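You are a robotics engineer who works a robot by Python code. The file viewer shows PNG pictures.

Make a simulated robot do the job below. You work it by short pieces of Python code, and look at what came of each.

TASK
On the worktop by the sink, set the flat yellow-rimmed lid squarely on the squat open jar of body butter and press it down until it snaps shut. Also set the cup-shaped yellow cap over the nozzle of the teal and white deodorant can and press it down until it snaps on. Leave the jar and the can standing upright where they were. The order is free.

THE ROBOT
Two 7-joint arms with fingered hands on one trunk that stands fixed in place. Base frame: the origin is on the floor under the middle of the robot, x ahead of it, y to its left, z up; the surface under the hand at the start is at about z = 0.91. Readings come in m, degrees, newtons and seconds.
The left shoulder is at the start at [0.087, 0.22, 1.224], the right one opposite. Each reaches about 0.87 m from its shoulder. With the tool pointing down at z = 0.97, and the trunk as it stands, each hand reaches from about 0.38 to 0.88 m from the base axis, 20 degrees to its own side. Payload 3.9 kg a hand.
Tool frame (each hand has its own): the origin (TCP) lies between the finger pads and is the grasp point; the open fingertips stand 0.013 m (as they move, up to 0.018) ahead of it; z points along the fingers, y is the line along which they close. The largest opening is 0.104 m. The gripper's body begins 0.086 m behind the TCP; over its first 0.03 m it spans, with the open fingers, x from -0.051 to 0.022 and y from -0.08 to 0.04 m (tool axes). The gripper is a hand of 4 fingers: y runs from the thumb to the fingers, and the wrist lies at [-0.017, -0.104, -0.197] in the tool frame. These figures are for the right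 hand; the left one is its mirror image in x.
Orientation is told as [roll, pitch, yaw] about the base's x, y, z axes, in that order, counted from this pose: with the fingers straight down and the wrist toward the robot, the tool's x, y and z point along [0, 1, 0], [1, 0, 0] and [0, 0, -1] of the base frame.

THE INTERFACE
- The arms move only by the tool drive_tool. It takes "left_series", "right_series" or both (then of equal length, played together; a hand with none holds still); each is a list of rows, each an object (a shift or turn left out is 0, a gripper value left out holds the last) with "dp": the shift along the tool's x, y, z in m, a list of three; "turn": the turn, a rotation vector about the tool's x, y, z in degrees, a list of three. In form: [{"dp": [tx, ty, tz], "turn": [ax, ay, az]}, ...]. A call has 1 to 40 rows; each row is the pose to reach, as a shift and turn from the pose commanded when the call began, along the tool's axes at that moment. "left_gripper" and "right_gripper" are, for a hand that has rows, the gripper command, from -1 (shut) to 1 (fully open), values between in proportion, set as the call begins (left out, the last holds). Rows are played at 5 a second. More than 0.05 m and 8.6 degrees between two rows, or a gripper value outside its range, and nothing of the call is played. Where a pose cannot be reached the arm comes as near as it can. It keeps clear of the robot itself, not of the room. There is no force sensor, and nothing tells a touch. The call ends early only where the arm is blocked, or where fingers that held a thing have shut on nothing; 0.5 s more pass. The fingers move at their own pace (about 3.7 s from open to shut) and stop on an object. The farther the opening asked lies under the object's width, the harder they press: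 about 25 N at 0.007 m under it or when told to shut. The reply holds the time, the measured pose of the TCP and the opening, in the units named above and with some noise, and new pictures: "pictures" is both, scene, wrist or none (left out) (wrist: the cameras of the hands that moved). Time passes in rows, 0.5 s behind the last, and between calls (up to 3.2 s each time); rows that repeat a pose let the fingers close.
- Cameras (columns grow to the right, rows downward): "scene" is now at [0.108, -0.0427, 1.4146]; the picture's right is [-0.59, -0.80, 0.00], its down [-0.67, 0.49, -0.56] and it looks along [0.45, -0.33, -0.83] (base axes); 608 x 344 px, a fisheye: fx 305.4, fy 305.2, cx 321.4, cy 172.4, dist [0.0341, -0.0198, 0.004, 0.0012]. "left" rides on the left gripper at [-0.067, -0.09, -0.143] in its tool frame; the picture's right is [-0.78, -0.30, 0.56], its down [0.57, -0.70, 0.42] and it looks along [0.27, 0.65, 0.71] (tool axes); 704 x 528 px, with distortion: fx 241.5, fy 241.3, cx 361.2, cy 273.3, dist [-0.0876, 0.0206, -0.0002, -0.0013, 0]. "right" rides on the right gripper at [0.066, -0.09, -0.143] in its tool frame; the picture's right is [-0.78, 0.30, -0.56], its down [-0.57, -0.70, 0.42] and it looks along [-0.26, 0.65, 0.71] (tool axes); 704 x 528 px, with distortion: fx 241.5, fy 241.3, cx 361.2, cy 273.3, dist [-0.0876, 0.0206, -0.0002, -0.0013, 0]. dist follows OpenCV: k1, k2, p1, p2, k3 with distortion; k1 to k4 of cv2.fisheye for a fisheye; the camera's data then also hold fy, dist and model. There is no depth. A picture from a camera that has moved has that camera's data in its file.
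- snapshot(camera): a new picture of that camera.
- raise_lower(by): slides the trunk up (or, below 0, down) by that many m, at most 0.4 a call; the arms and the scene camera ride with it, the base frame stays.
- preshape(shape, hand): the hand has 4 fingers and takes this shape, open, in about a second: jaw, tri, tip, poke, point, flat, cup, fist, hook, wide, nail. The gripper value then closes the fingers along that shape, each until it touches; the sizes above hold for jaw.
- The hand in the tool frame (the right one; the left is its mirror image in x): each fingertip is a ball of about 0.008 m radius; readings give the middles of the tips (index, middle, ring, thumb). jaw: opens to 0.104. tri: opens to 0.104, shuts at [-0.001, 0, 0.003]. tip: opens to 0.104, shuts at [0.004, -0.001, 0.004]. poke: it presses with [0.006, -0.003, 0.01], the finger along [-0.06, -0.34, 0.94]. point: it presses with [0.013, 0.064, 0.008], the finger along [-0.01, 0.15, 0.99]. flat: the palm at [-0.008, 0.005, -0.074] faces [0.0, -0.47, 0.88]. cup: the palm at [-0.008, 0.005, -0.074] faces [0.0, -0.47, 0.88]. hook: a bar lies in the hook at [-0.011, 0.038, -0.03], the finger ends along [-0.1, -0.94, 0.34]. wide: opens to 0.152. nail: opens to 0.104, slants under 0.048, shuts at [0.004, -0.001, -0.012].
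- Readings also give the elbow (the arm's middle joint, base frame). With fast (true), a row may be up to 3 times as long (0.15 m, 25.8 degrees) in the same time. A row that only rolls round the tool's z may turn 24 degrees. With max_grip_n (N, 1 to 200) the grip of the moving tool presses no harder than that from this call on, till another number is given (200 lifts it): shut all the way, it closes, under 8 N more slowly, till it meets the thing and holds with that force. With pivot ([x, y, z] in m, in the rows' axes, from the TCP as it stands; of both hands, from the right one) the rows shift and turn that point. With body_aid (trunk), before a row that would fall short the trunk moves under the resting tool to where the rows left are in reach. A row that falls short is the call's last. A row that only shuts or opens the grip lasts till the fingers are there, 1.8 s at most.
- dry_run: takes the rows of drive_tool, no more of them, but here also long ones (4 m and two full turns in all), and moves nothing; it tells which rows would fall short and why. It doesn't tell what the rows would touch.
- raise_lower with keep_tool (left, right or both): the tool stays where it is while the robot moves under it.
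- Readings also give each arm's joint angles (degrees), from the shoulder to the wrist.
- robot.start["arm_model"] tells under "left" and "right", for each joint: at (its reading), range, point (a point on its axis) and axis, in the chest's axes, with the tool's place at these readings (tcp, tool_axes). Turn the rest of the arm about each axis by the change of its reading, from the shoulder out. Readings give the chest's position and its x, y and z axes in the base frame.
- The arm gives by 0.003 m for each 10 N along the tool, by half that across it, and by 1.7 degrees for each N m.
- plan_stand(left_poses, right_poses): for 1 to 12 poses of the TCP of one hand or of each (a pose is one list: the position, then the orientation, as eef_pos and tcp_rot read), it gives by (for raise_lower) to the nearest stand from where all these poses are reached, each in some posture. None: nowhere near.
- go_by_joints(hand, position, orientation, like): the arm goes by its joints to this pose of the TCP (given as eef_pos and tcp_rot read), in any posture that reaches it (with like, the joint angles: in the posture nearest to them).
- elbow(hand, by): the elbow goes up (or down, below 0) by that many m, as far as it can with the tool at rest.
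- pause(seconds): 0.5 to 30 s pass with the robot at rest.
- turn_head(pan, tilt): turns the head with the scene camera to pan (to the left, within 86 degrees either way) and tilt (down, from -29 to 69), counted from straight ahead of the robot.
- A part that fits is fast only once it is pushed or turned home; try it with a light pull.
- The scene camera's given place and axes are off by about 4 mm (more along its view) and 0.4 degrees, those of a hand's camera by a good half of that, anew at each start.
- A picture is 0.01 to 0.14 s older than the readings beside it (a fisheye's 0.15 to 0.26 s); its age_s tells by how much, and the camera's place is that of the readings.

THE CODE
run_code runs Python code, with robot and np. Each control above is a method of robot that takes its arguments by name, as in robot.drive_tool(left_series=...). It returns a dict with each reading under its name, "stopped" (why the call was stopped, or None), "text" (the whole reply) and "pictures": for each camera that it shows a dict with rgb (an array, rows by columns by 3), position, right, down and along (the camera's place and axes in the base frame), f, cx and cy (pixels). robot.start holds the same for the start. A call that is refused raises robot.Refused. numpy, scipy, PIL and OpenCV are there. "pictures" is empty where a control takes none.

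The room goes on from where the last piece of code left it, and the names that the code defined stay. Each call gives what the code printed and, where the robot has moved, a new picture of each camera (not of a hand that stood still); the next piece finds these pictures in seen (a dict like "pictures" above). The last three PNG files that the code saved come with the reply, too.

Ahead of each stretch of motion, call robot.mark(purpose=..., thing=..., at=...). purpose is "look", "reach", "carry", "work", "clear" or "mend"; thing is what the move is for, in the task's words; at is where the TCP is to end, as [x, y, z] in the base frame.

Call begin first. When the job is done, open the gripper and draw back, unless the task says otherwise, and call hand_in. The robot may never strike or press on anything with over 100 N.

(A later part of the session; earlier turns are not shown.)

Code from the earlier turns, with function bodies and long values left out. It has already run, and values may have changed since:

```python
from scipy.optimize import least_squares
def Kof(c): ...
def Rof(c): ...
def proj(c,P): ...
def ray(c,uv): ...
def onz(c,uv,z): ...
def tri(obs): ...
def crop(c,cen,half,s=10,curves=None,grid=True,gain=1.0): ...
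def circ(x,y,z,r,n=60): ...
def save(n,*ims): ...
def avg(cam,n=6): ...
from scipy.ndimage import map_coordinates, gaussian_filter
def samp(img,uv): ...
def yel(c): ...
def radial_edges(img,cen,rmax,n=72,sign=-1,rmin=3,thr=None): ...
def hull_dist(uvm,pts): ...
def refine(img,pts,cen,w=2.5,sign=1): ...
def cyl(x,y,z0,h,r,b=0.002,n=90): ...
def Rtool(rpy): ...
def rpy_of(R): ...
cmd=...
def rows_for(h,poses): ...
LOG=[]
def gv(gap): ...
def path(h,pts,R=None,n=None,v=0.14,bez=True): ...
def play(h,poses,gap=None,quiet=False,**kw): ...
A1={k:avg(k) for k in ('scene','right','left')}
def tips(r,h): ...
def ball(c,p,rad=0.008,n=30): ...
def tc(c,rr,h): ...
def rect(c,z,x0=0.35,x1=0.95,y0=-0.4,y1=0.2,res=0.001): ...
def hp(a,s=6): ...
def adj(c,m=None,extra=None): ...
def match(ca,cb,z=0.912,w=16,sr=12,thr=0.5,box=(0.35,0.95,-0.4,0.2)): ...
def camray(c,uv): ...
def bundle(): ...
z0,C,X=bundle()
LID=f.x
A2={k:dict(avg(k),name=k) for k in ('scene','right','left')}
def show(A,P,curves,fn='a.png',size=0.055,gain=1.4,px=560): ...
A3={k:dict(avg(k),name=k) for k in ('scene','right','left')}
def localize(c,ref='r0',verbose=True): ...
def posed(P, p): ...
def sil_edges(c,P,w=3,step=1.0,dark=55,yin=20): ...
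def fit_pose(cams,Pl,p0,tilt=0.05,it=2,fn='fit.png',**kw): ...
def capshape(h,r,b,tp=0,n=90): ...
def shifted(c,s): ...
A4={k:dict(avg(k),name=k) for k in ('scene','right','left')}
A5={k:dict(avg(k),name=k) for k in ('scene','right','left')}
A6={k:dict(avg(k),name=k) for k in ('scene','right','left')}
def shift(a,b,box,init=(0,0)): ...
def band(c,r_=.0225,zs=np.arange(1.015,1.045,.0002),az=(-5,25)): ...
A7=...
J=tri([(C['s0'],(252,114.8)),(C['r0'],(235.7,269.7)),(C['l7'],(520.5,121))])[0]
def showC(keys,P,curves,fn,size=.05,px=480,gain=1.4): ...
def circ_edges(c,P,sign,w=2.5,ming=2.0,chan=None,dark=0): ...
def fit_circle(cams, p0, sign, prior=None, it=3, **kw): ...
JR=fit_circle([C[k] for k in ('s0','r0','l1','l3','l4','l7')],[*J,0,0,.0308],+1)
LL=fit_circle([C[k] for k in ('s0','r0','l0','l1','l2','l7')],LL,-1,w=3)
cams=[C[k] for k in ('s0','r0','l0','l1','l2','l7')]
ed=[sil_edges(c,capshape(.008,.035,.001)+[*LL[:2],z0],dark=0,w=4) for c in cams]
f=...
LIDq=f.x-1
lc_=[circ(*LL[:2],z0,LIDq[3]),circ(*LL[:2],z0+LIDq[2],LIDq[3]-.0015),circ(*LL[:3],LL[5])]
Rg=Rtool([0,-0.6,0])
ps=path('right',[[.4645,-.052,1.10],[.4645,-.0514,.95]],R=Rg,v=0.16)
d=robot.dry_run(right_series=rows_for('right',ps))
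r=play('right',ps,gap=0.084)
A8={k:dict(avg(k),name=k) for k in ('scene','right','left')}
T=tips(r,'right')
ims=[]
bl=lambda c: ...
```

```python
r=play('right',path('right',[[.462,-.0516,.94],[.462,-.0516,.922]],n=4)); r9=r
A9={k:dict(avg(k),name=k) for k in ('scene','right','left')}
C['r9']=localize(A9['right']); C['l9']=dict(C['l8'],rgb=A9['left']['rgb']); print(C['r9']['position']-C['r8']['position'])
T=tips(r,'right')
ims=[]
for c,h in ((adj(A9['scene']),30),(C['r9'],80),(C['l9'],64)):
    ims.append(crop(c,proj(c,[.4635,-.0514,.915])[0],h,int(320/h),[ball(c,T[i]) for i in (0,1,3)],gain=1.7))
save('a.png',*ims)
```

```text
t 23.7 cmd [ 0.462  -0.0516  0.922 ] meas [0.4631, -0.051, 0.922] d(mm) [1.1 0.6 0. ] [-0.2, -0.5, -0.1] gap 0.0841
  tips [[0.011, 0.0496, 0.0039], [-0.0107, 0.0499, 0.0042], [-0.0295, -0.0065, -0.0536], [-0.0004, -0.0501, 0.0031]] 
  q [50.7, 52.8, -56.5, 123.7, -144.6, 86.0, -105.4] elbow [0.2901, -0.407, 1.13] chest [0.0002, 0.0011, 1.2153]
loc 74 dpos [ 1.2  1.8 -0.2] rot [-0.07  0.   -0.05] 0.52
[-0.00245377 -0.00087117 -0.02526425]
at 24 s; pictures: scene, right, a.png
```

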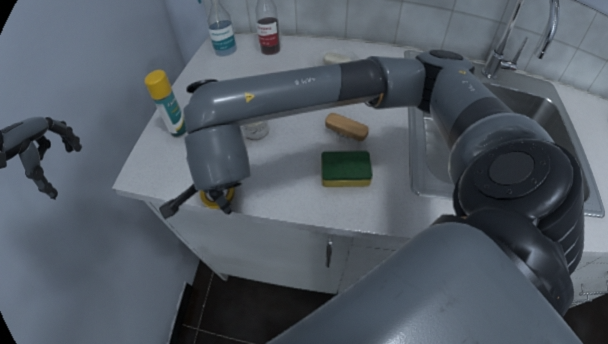

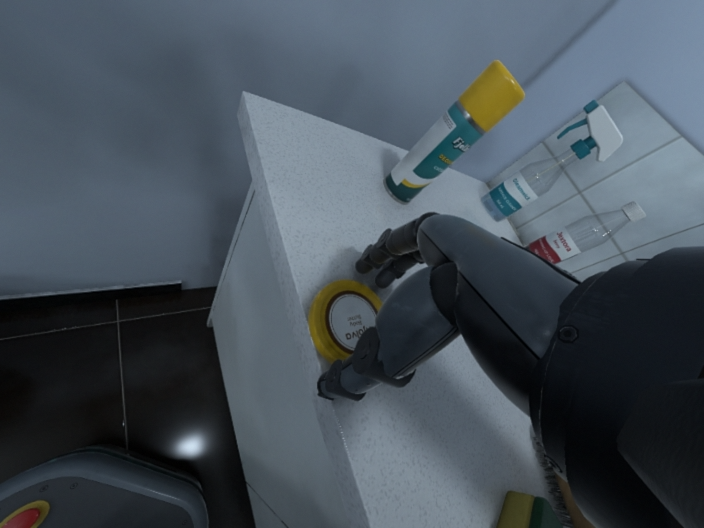

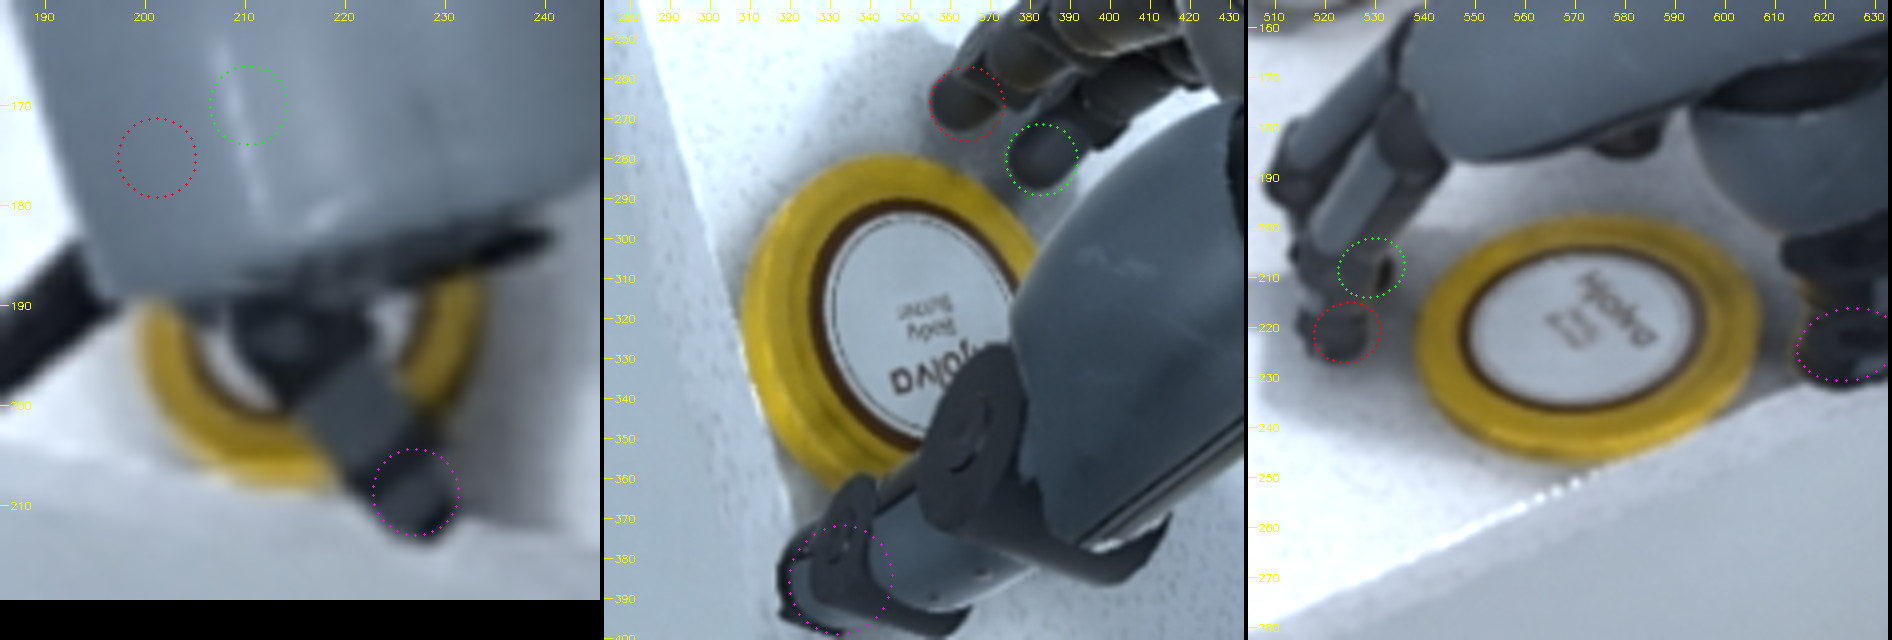

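```python
bx=(205,285,20,56)
for n,(a,b) in {'3-4':(A3,A4),'3-5':(A3,A5),'3-6':(A3,A6),'1-2':(A1,A2),'8-9':(A8,A9),'7-8':(A7,A8)}.items():
    print(n,'scene',shift(a['scene'],b['scene'],(205,285,15,48)),shift(a['scene'],b['scene'],(318,375,160,192)))
print('left 8-9',shift(A8['left'],A9['left'],(365,440,125,225)))
for n,b in (('4',A4),('5',A5),('6',A6)): print('right 3-'+n,shift(A3['right'],b['right'],(160,240,370,465)))
for h,c_,r_ in LOG: print(h,r_['t'],r_['chest position'],r_['chest axes'][0],r_['left_eef_pos'],r_['right_eef_pos'])
save('a.png',crop(C['r9'],(370,275),30,10,gain=1.8),crop(C['l9'],(527,218),22,14,gain=1.8),crop(C['l9'],(620,225),22,14,gain=1.8))
```

```text
3-4 scene [0.06 0.02] [ 0.03 -0.04]
3-5 scene [0.02 0.09] [-0.34 -0.67]
3-6 scene [-0.07 -0.26] [-0.02 -0.4 ]
1-2 scene [-0.04  0.02] [-0.07  0.01]
8-9 scene [-0.01 -0.  ] [-0.06 -0.01]
7-8 scene [-0.02 -0.09] [ 0.09 -0.08]
left 8-9 [ 0.03 -0.11]
right 3-4 [ 0.36 -0.17]
right 3-5 [ 1.38 -1.38]
right 3-6 [ 0.25 -0.07]
left 3.1 [0.0002, -0.0004, 1.2146] [1.0, 0.0, -0.0001] [0.58, 0.0381, 1.0015] [0.4444, -0.3218, 1.2286]
left 4.2 [0.0002, -0.0003, 1.2146] [1.0, 0.0, -0.0002] [0.5854, 0.0398, 0.9385] [0.4444, -0.3217, 1.2286]
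left 6.3 [0.0002, -0.0003, 1.2146] [1.0, 0.0, -0.0001] [0.5855, 0.0398, 0.9384] [0.4443, -0.3218, 1.2286]
left 8.9 [0.0003, -0.0003, 1.2151] [1.0, 0.0, -0.0002] [0.6747, -0.0425, 1.1036] [0.4445, -0.3216, 1.2286]
left 10.5 [-0.0002, -0.0001, 1.2151] [1.0, 0.0001, 0.0002] [0.6756, -0.0447, 1.0628] [0.444, -0.3215, 1.2288]
left 12.0 [-0.0023, -0.0, 1.2143] [1.0, 0.0002, 0.0022] [0.6759, -0.0433, 1.0601] [0.4411, -0.3213, 1.2278]
left 13.4 [-0.0, -0.0001, 1.2146] [1.0, -0.0003, -0.0002] [0.6758, -0.0449, 1.0662] [0.4436, -0.322, 1.2286]
left 14.3 [0.0001, -0.0001, 1.2146] [1.0, 0.0001, -0.0003] [0.6747, -0.0444, 1.0613] [0.4436, -0.322, 1.2283]
left 15.7 [-0.0001, -0.0002, 1.2146] [1.0, 0.0, -0.0002] [0.6745, -0.0446, 1.0617] [0.4435, -0.3221, 1.2283]
left 18.3 [0.0001, 0.0012, 1.2154] [1.0, 0.0, 0.0] [0.5422, 0.1689, 1.0928] [0.4433, -0.3219, 1.2284]
right 22.6 [0.0002, 0.0012, 1.2152] [1.0, -0.0001, -0.0001] [0.542, 0.1692, 1.0925] [0.4657, -0.0506, 0.9478]
right 23.7 [0.0002, 0.0011, 1.2153] [1.0, 0.0, 0.0] [0.542, 0.1693, 1.0925] [0.4631, -0.051, 0.922]
at 24 s; pictures: a.png
```

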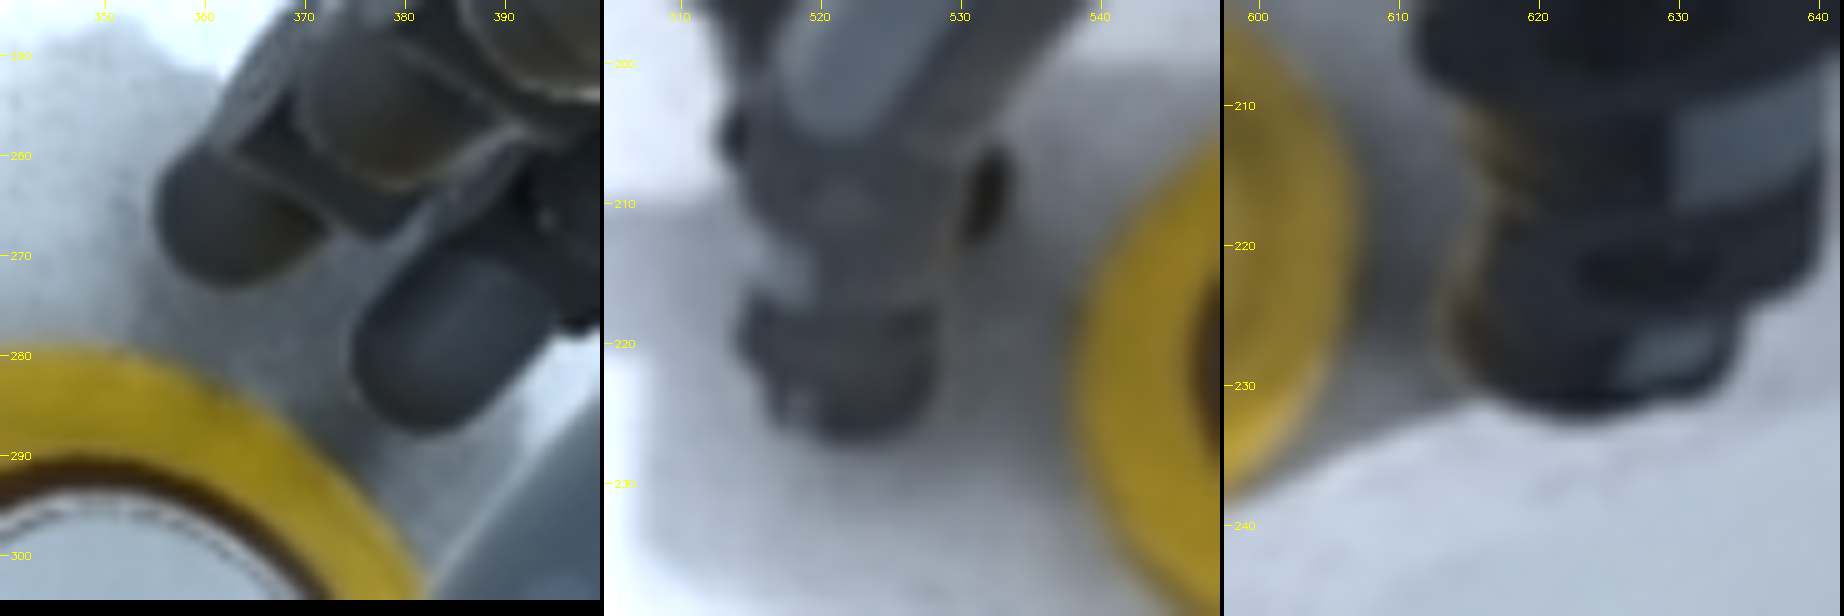

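```python
r=play('right',path('right',[[.4618,-.0516,.919]],n=2)); print(r['chest axes'][0])
r=play('right',[tuple(cmd['right'])],gap=0.0,max_grip_n=12); r10=r
A10={k:dict(avg(k),name=k) for k in ('scene','right','left')}
C['r10']=localize(A10['right']); C['l10']=localize(A10['left']); print(C['r10']['position']-C['r8']['position'])
T=tips(r,'right'); print(T.round(4))
ims=[]
for c,h in ((adj(A10['scene']),30),(C['r10'],80),(C['l10'],64)):
    ims.append(crop(c,proj(c,[.4635,-.0514,.915])[0],h,int(320/h),lc_,gain=1.7))
save('a.png',*ims)
L10=fit_circle([C['r10'],C['l10']],LL,-1,prior=[1,1,1,.1,.1,1e-5],w=3)
```

```text
t 24.5 cmd [ 0.4618 -0.0516  0.919 ] meas [0.4629, -0.0514, 0.9212] d(mm) [1.1 0.2 2.2] [-0.1, -1.1, -0.2] gap 0.0848
  tips [[0.011, 0.0496, 0.0039], [-0.0107, 0.0499, 0.0042], [-0.0295, -0.0065, -0.0536], [0.0002, -0.0509, 0.0031]] 
  q [50.7, 52.7, -56.9, 123.9, -145.4, 86.1, -105.0] elbow [0.2877, -0.4053, 1.1239] chest [-0.001, -0.0001, 1.215]
[1.0, -0.0001, 0.0007]
t 27.6 cmd [ 0.4618 -0.0516  0.919 ] meas [0.4628, -0.0507, 0.9221] d(mm) [1.  0.9 3.1] [0.1, -0.9, -0.2] gap 0.0698
  tips [[0.0103, 0.0339, 0.0038], [-0.0109, 0.0364, 0.0044], [-0.0302, -0.007, -0.059], [-0.0014, -0.0462, 0.0044]] 
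  q [50.7, 52.7, -56.6, 123.8, -144.9, 85.9, -105.1] elbow [0.2877, -0.4053, 1.1239] chest [-0.001, -0.0001, 1.215]
loc 52 dpos [-0.   2.7 -1.1] rot [-0.11 -0.11 -0.02] 0.32
loc 170 dpos [0.5 2.1 0.7] rot [-0.04  0.02  0.05] 0.73
[-0.00369081 -0.00048919 -0.02589796]
[[ 0.4968 -0.0405  0.9189]
 [ 0.4992 -0.0617  0.9183]
 [ 0.4548 -0.081   0.9809]
 [ 0.4167 -0.0519  0.917 ]]
circle [ 0.4592 -0.0531  0.9151] tilt [-0.2  0.5] r 0.0223 [109, 120] [0.22, 0.22]
at 28 s; pictures: scene, right, a.png
```

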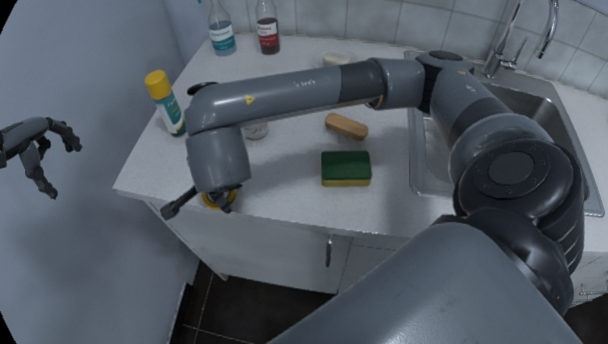

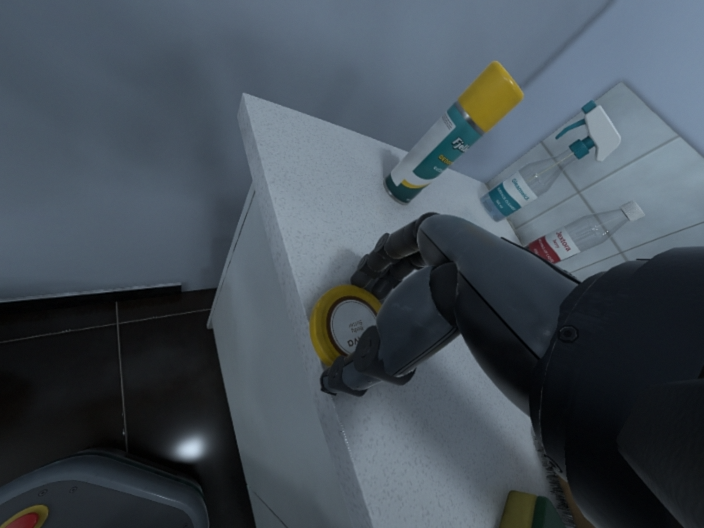

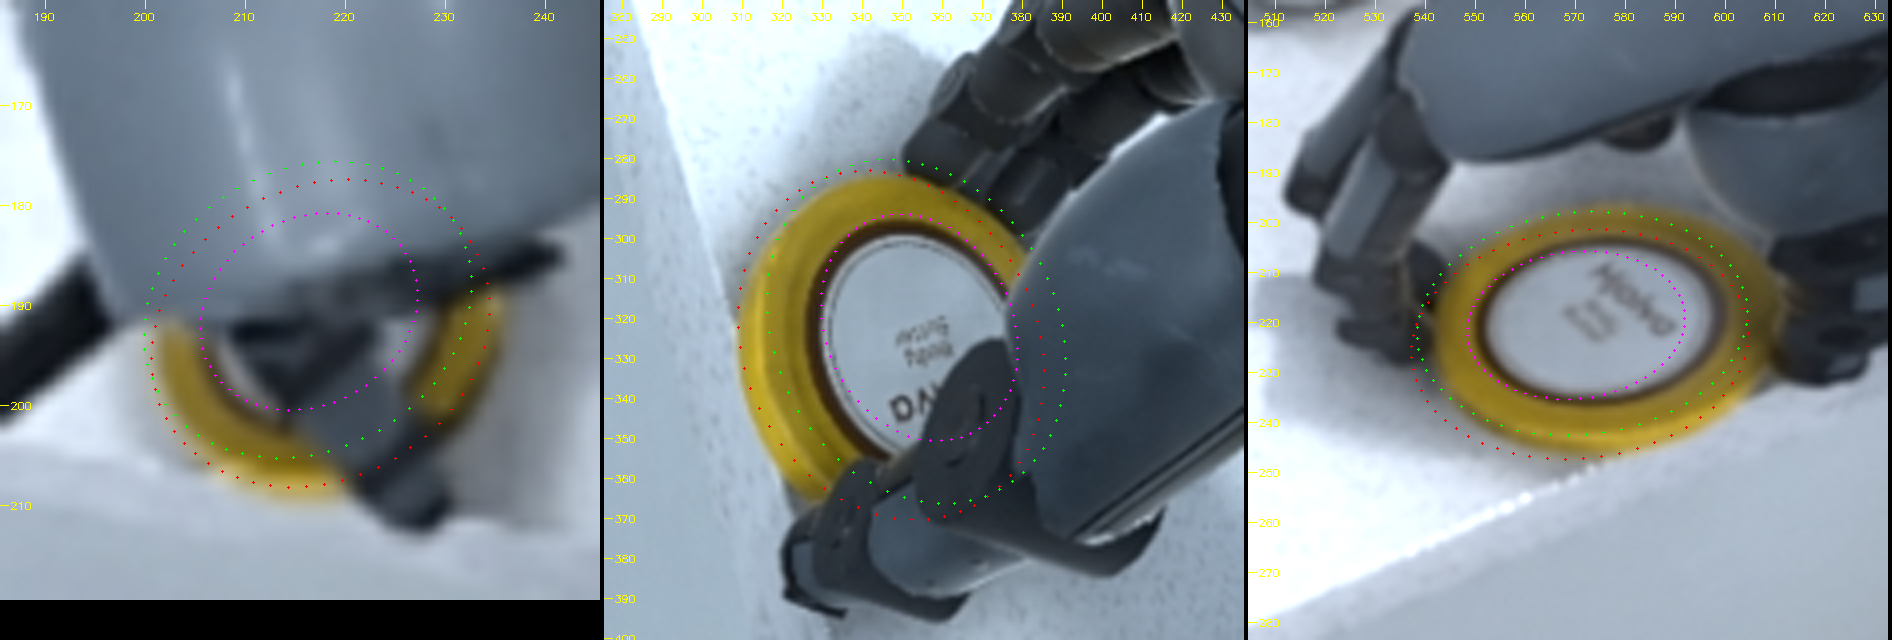

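```python
robot.mark(purpose='carry',thing='flat yellow-rimmed lid',at=[0.562,-0.193,0.966])
r=play('right',path('right',[[.4618,-.0516,.929],[.4645,-.0546,.934]],n=4)); r11=r
A11={k:dict(avg(k),name=k) for k in ('scene','right','left')}
C['r11']=localize(A11['right']); C['l11']=localize(A11['left']); sh=C['r11']['position']-C['r10']['position']; print(sh)
L11=fit_circle([C['r11'],C['l11']],L10+np.r_[sh,0,0,0],-1,prior=[1,1,1,.1,.1,1e-5],w=3,it=5)
def lidc(p): return [posed(circ(0,0,0,p[5]),p),posed(circ(0,0,-.0074,.0351),p)]
showC([adj(A11['scene']),'r11','l11'],L11[:3],lidc(L11),'a.png',size=.06,px=620,gain=1.7)
```

```text
t 28.8 cmd [ 0.4645 -0.0546  0.934 ] meas [0.464, -0.0551, 0.9333] d(mm) [-0.5 -0.5 -0.7] [0.0, -0.4, -0.2] gap 0.064
  tips [[0.0097, 0.0323, 0.0045], [-0.011, 0.0359, 0.0038], [-0.0295, -0.0054, -0.0635], [-0.0009, -0.0467, 0.0032]] 
  q [51.5, 53.8, -55.6, 124.1, -142.8, 86.4, -105.9] elbow [0.2887, -0.4097, 1.1337] chest [-0.0004, 0.0006, 1.2156]
loc 80 dpos [ 1.1  2.9 -1.6] rot [-0.07  0.05 -0.06] 0.61
loc 160 dpos [0.9 2.4 0.5] rot [-0.05  0.11  0.  ] 0.73
[ 0.00284029 -0.0036937   0.01034618]
circle [ 0.4605 -0.0576  0.9261] tilt [-0.5  1.9] r 0.0224 [102, 120] [0.19, 0.2]
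at 29 s; pictures: scene, right, a.png
```

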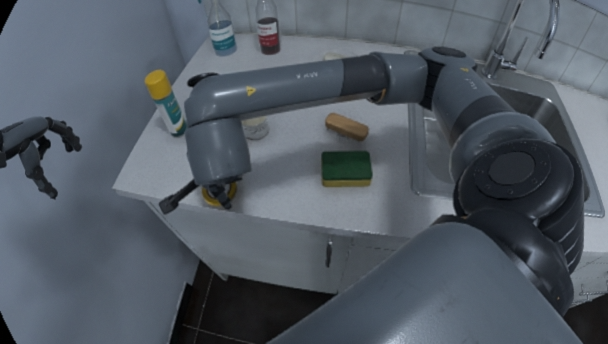

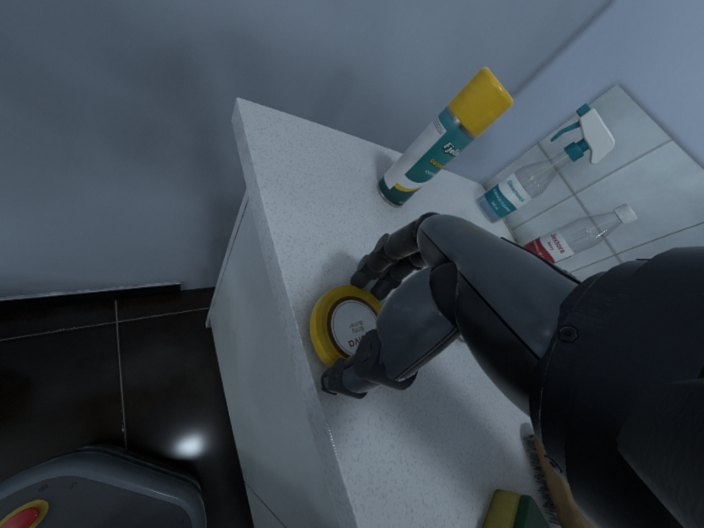

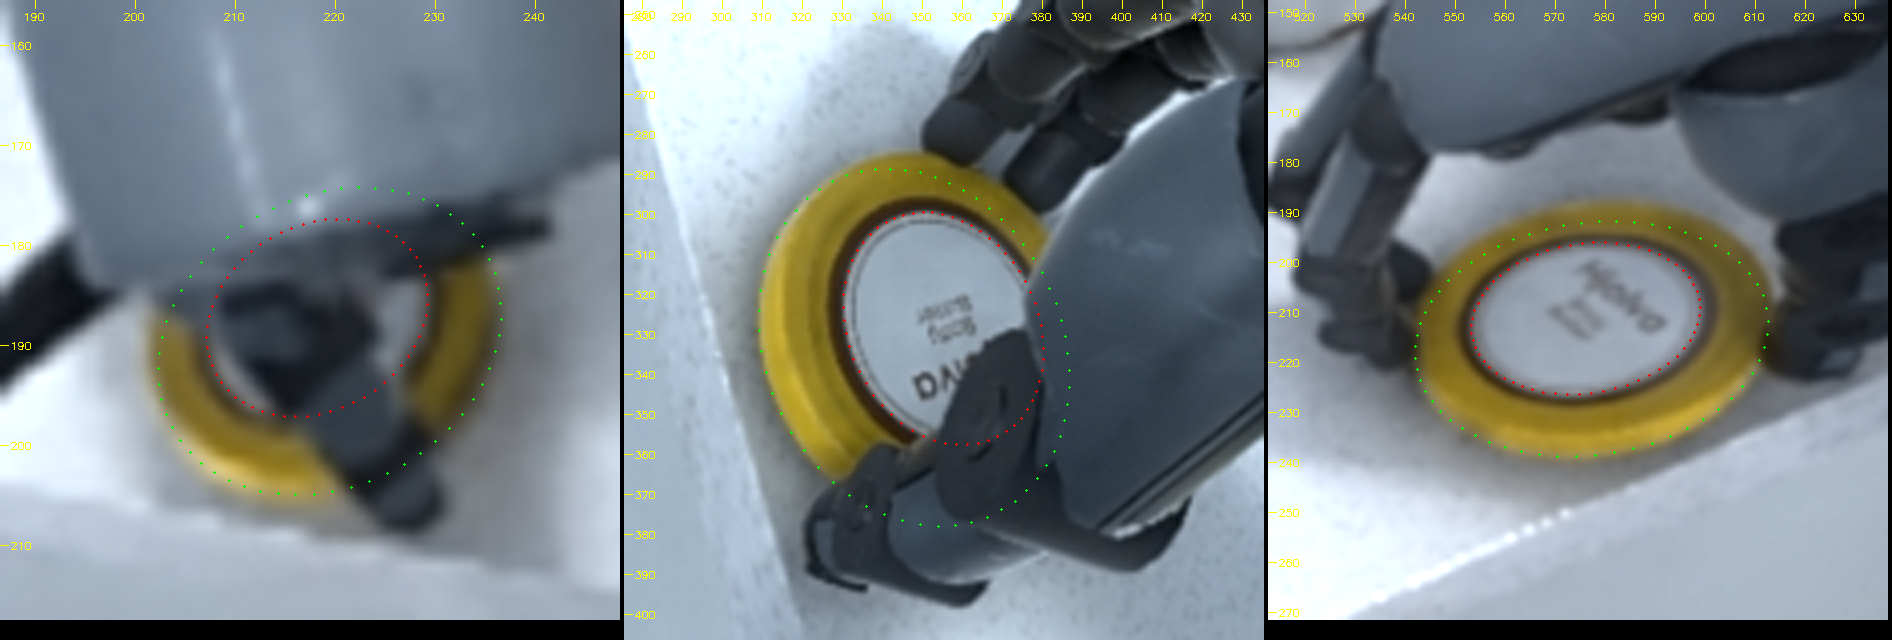

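```python
Rg2=Rtool([0.4,-2.2,0])
tgt=np.array([.563,-.191,.982])
ps=path('right',[[.468,-.06,1.0],[.52,-.13,1.015],[tgt[0],tgt[1],1.008],tgt],R=Rg2,v=0.11)
assert all(np.hypot(*(p[:2]-JR[:2]))>0.10 or p[2]>0.9815 for p,_ in ps)
r=play('right',ps); r12=r
A12={k:dict(avg(k),name=k) for k in ('scene','right','left')}
C['r12']=localize(A12['right']); C['l12']=localize(A12['left'])
g=np.r_[np.array(r['right_eef_pos'])+L11[:3]-r11['right_eef_pos'],0,0,LL[5]]
L12=fit_circle([C['r12'],C['l12']],g,-1,prior=[1,1,1,.1,.1,1e-5],w=3,it=5); print('off mm',((L12-JR)[:3]*1000).round(1))
jc=[circ(*JR[:3],.032),circ(*JR[:2],z0,.032)]
showC([adj(A12['scene']),'r12','l12'],JR[:3],lidc(L12)+jc,'a.png',size=.065,px=620,gain=1.7)
```

```text
t 31.2 cmd [ 0.563 -0.191  0.982] meas [0.5624, -0.1905, 0.9808] d(mm) [-0.6  0.5 -1.2] [0.3, -2.2, 0.1] gap 0.0652
  tips [[0.0097, 0.0323, 0.0045], [-0.011, 0.0359, 0.0038], [-0.0301, -0.0041, -0.0652], [-0.0003, -0.0473, 0.0035]] 
  q [46.9, 73.4, -43.9, 111.9, -125.4, 66.4, -128.6] elbow [0.2309, -0.4687, 1.1907] chest [-0.0003, 0.0007, 1.2157]
loc 184 dpos [1.9 1.  0.4] rot [-0.17 -0.02 -0.04] 0.47
loc 183 dpos [ 0.9  2.1 -0.2] rot [-0.03  0.1  -0.01] 0.71
circle [ 0.5599 -0.1941  0.9745] tilt [ 0.9 -0.4] r 0.0223 [109, 120] [0.2, 0.1]
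off mm [-0.1 -0.9 17.9]
at 31 s; pictures: scene, right, a.png
```

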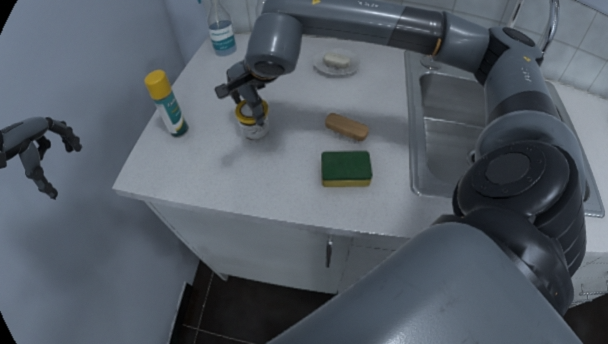

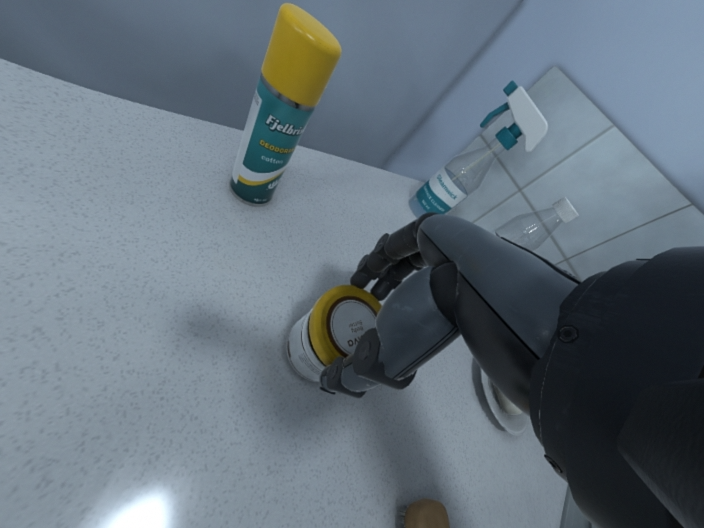

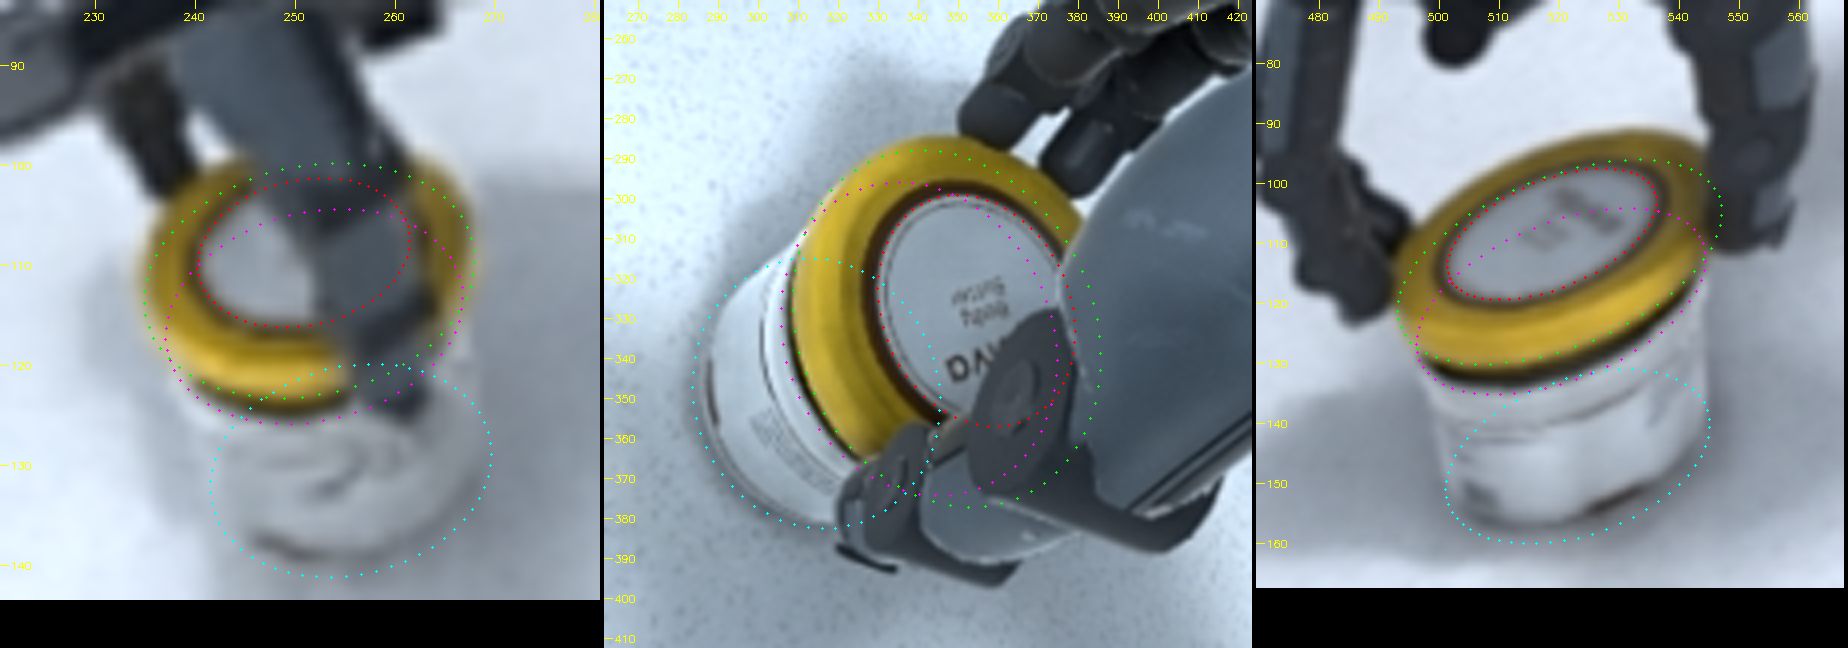

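```python
Rg3=Rtool([-0.2,-1.9,0])
r=play('right',path('right',[cmd['right'][0]+[0,.0009,-.005],cmd['right'][0]+[0,.0009,-.015]],R=Rg3,n=5)); r13=r
def lidlook(tag,r,Lp,rp,fn='a.png'):
    A={k:dict(avg(k),name=k) for k in ('scene','right','left')}
    C['r'+tag]=localize(A['right']); C['l'+tag]=localize(A['left'])
    g=np.r_[np.array(r['right_eef_pos'])+Lp[:3]-rp['right_eef_pos'],0,0,LL[5]]
    L=fit_circle([C['r'+tag],C['l'+tag]],g,-1,prior=[1,1,1,.1,.1,1e-5],w=3,it=5); print('off mm',((L-JR)[:3]*1000).round(1))
    showC([adj(A['scene']),'r'+tag,'l'+tag],JR[:3]-[0,0,.01],lidc(L)[:1]+jc[1:],fn,size=.065,px=620,gain=1.6)
    return A,L
A13,L13=lidlook('13',r,L12,r12)
```

```text
t 32.5 cmd [ 0.563  -0.1901  0.967 ] meas [0.5632, -0.1904, 0.9653] d(mm) [ 0.2 -0.3 -1.7] [-0.1, -1.9, -0.1] gap 0.0657
  tips [[0.0097, 0.0323, 0.0045], [-0.0108, 0.0361, 0.0041], [-0.0301, -0.0041, -0.0652], [-0.0003, -0.0473, 0.0035]] 
  q [46.3, 72.2, -45.1, 111.4, -127.3, 65.9, -128.1] elbow [0.2309, -0.4696, 1.1828] chest [-0.0006, 0.0005, 1.2157]
loc 183 dpos [ 0.5  1.2 -0.5] rot [-0.11  0.01 -0.07] 0.41
loc 171 dpos [ 1.   2.1 -0.3] rot [-0.03  0.09 -0.02] 0.54
circle [ 0.56   -0.1933  0.9598] tilt [ 0.9 -0.1] r 0.0223 [107, 120] [0.2, 0.1]
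off mm [-0.  -0.2  3.2]
at 33 s; pictures: scene, right, a.png
```

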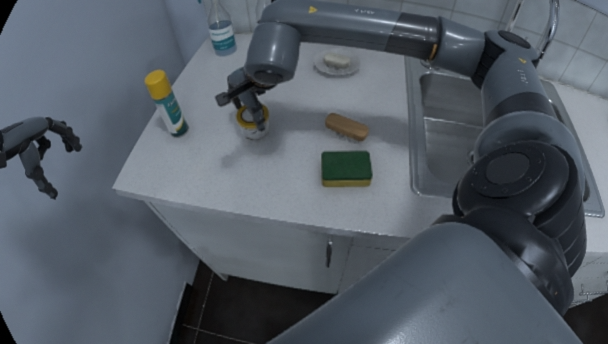

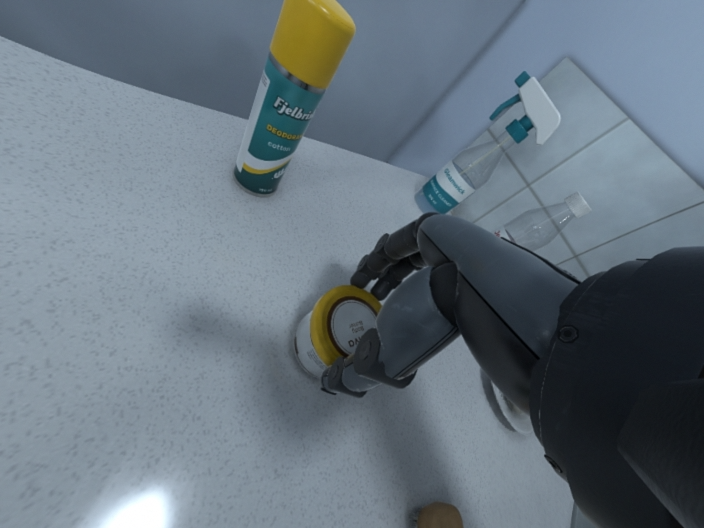

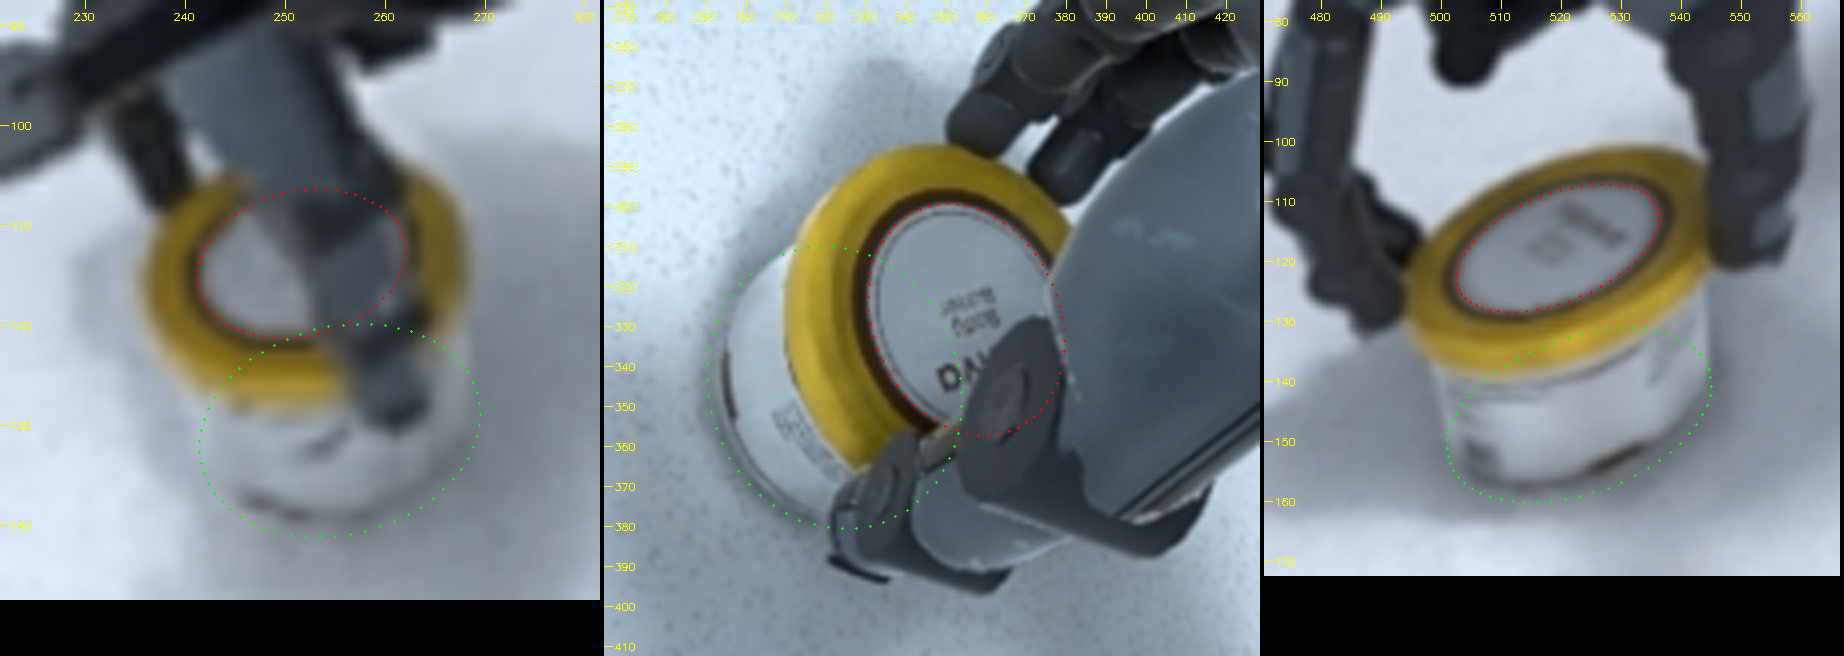

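```python
robot.mark(purpose='work',thing='flat yellow-rimmed lid',at=[0.563,-0.190,0.961])
r=play('right',path('right',[cmd['right'][0]+[0,0,-.014]],n=7),gap=0.0,max_grip_n=25); r14=r
A14,L14=lidlook('14',r,L13,r13)
```

```text
t 34.1 cmd [ 0.563  -0.1901  0.953 ] meas [0.5634, -0.1887, 0.9626] d(mm) [0.4 1.4 9.6] [0.1, -2.2, 0.0] gap 0.0631
  tips [[0.0097, 0.0323, 0.0045], [-0.0112, 0.0353, 0.0025], [-0.0301, -0.0041, -0.0652], [-0.0012, -0.0456, 0.0035]] 
  q [46.0, 71.8, -45.4, 111.0, -128.1, 65.2, -127.8] elbow [0.2323, -0.4675, 1.1785] chest [-0.0023, 0.0005, 1.2151]
loc 179 dpos [ 0.7  1.1 -1.3] rot [ 0.01 -0.12  0.  ] 0.42
loc 183 dpos [ 1.5  0.6 -0. ] rot [-0.04  0.06 -0.04] 0.52
circle [ 0.56   -0.1933  0.9585] tilt [0.9 0. ] r 0.0223 [94, 120] [0.12, 0.1]
off mm [ 0.  -0.2  2. ]
at 34 s; pictures: scene, right, a.png
```

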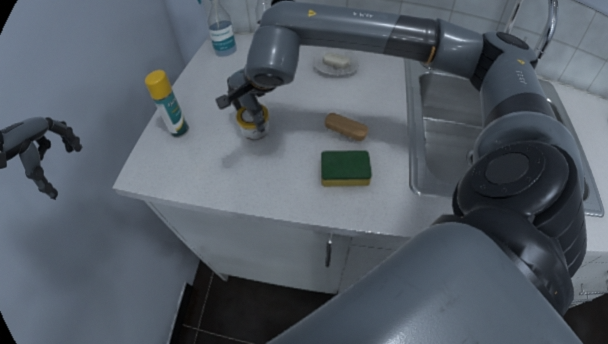

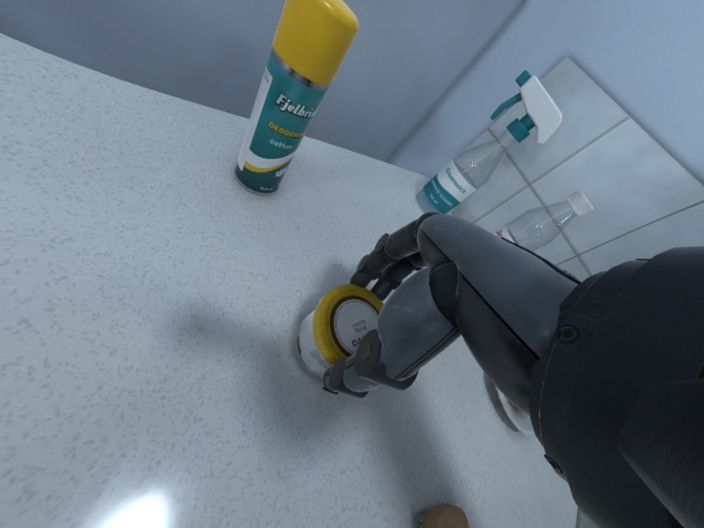

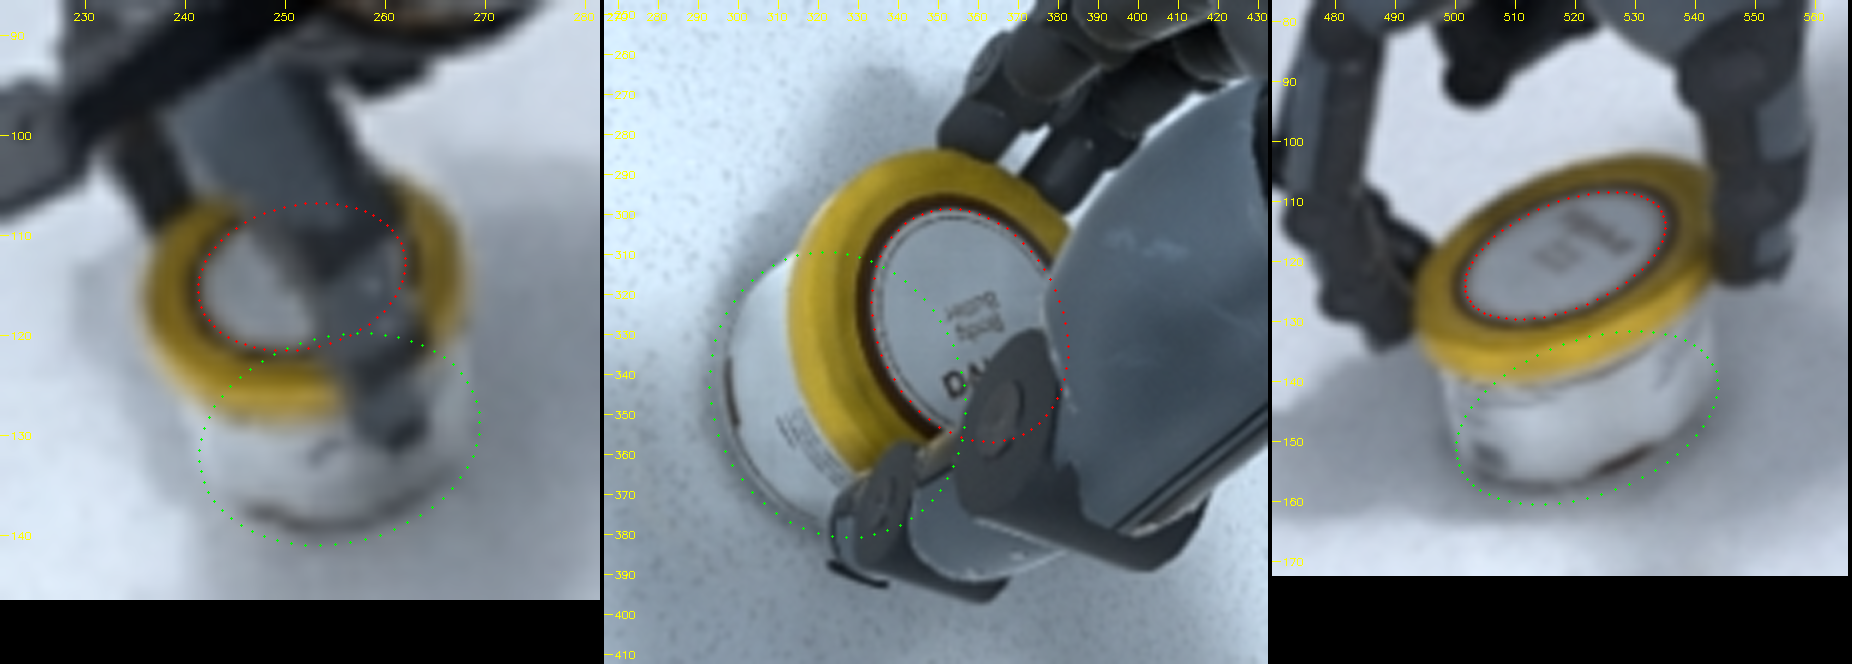

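```python
r=play('right',path('right',[cmd['right'][0]+[0,-.0005,-.005]],n=3)); r15=r
A15,L15=lidlook('15',r,L14,r14)
```

```text
t 34.9 cmd [ 0.563  -0.1906  0.948 ] meas [0.5618, -0.1877, 0.9605] d(mm) [-1.2  2.9 12.5] [0.1, -2.5, -0.1] gap 0.0631
  tips [[0.01, 0.0321, 0.0045], [-0.0112, 0.0353, 0.0025], [-0.0301, -0.0041, -0.0652], [-0.0024, -0.0457, 0.0035]] 
  q [45.9, 71.6, -45.6, 110.9, -128.6, 65.0, -127.5] elbow [0.2303, -0.4672, 1.1788] chest [-0.0029, 0.001, 1.2156]
loc 178 dpos [ 0.5  0.8 -0.6] rot [-0.14 -0.07  0.02] 0.44
loc 170 dpos [0.3 1.6 0.1] rot [-0.05  0.18  0.03] 0.68
circle [ 0.5602 -0.1932  0.9586] tilt [0.9 0. ] r 0.0223 [95, 120] [0.1, 0.1]
off mm [ 0.2 -0.   2. ]
at 35 s; pictures: scene, a.png
```

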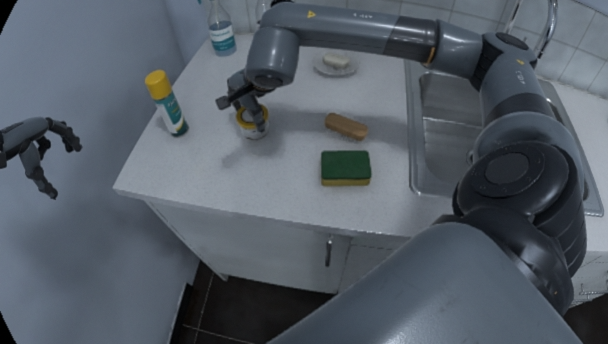

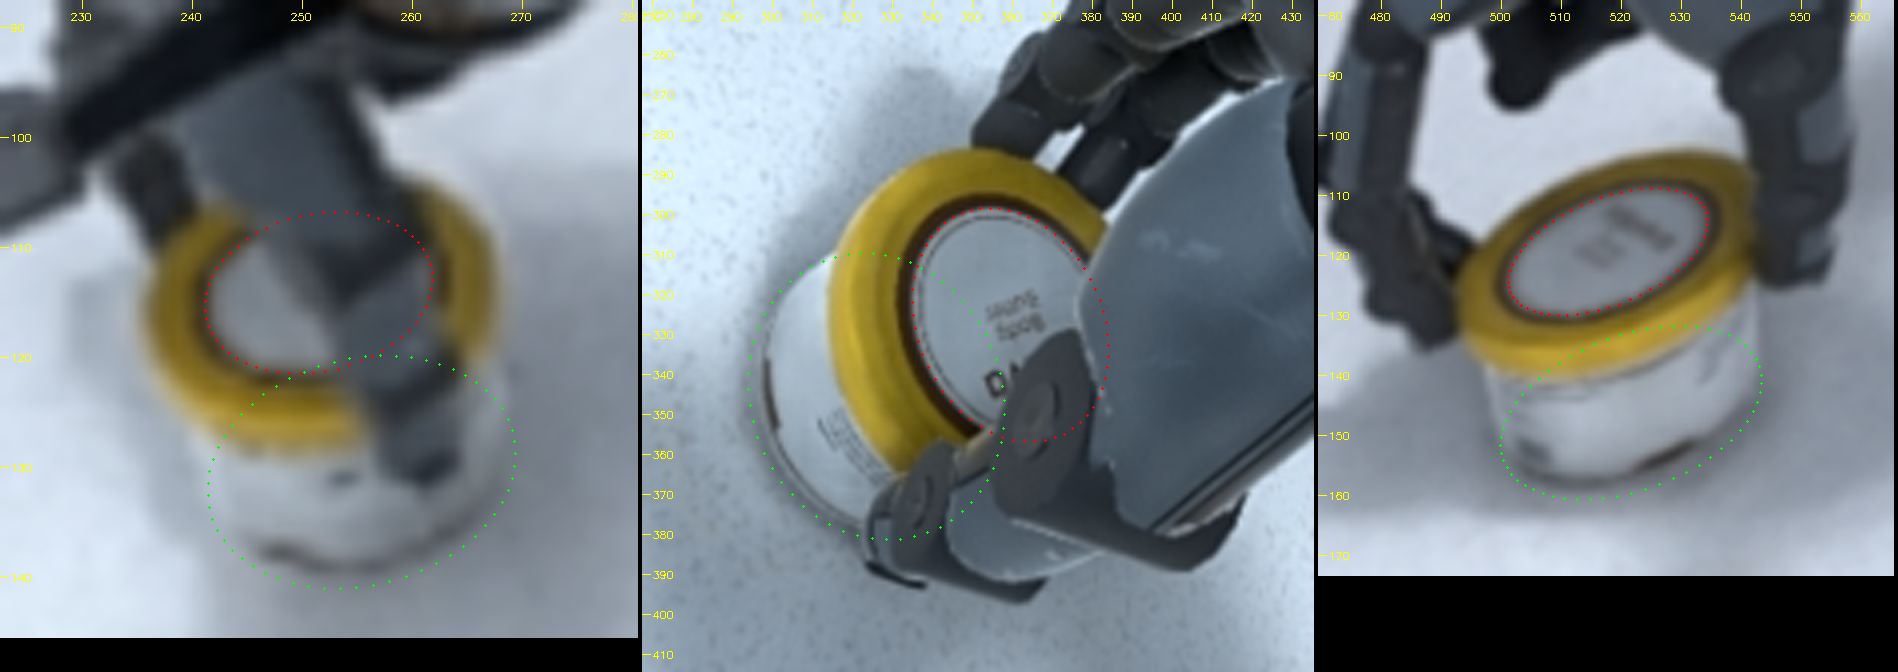

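```python
robot.mark(purpose='work',thing='flat yellow-rimmed lid',at=[0.563,-0.190,0.968])
r=play('right',path('right',[[.563,-.1901,.969]],n=5)); r16=r
A16,L16=lidlook('16',r,L15,r15)
save('b.png',*[crop(C['l'+t],proj(C['l'+t],JR[:3]-[0,0,.02])[0],36,7,jc[1:],gain=1.6) for t in ('13','15','16')])
for t in ('14','15','16'):
    o=proj(C['l'+t],JR[:3])[0]-proj(C['l13'],JR[:3])[0]
    print(t,'jar',shift(C['l13'],C['l'+t],(502,535,147,157),o)-o,'lid',shift(C['l13'],C['l'+t],(502,536,108,128),o)-o)
```

```text
t 36.3 cmd [ 0.563  -0.1901  0.969 ] meas [0.564, -0.1895, 0.9669] d(mm) [ 1.   0.6 -2.1] [-0.1, -1.9, -0.1] gap 0.0636
  tips [[0.0094, 0.0335, 0.0043], [-0.0111, 0.0359, 0.0029], [-0.0301, -0.0041, -0.0652], [-0.0017, -0.0452, 0.0024]] 
  q [46.6, 72.2, -45.2, 111.4, -127.2, 66.0, -128.0] elbow [0.2301, -0.4669, 1.185] chest [-0.0002, 0.0007, 1.2161]
loc 178 dpos [ 0.6  1.7 -0.9] rot [-0.07  0.05 -0.04] 0.43
loc 172 dpos [-0.4  1.1  0. ] rot [-0.01  0.09  0.01] 0.69
circle [ 0.561  -0.1942  0.9619] tilt [1.8 0.9] r 0.0223 [99, 120] [0.19, 0.1]
off mm [ 1.  -1.1  5.3]
14 jar [ 0.33623511 -0.29230755] lid [0.10623511 0.77769245]
15 jar [ 0.38537123 -0.41287061] lid [-0.03462877  0.83712939]
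16 jar [-0.33737188 -1.93413024] lid [-0.56737188 -1.42413024]
at 36 s; pictures: scene, right, left, a.png, b.png
```

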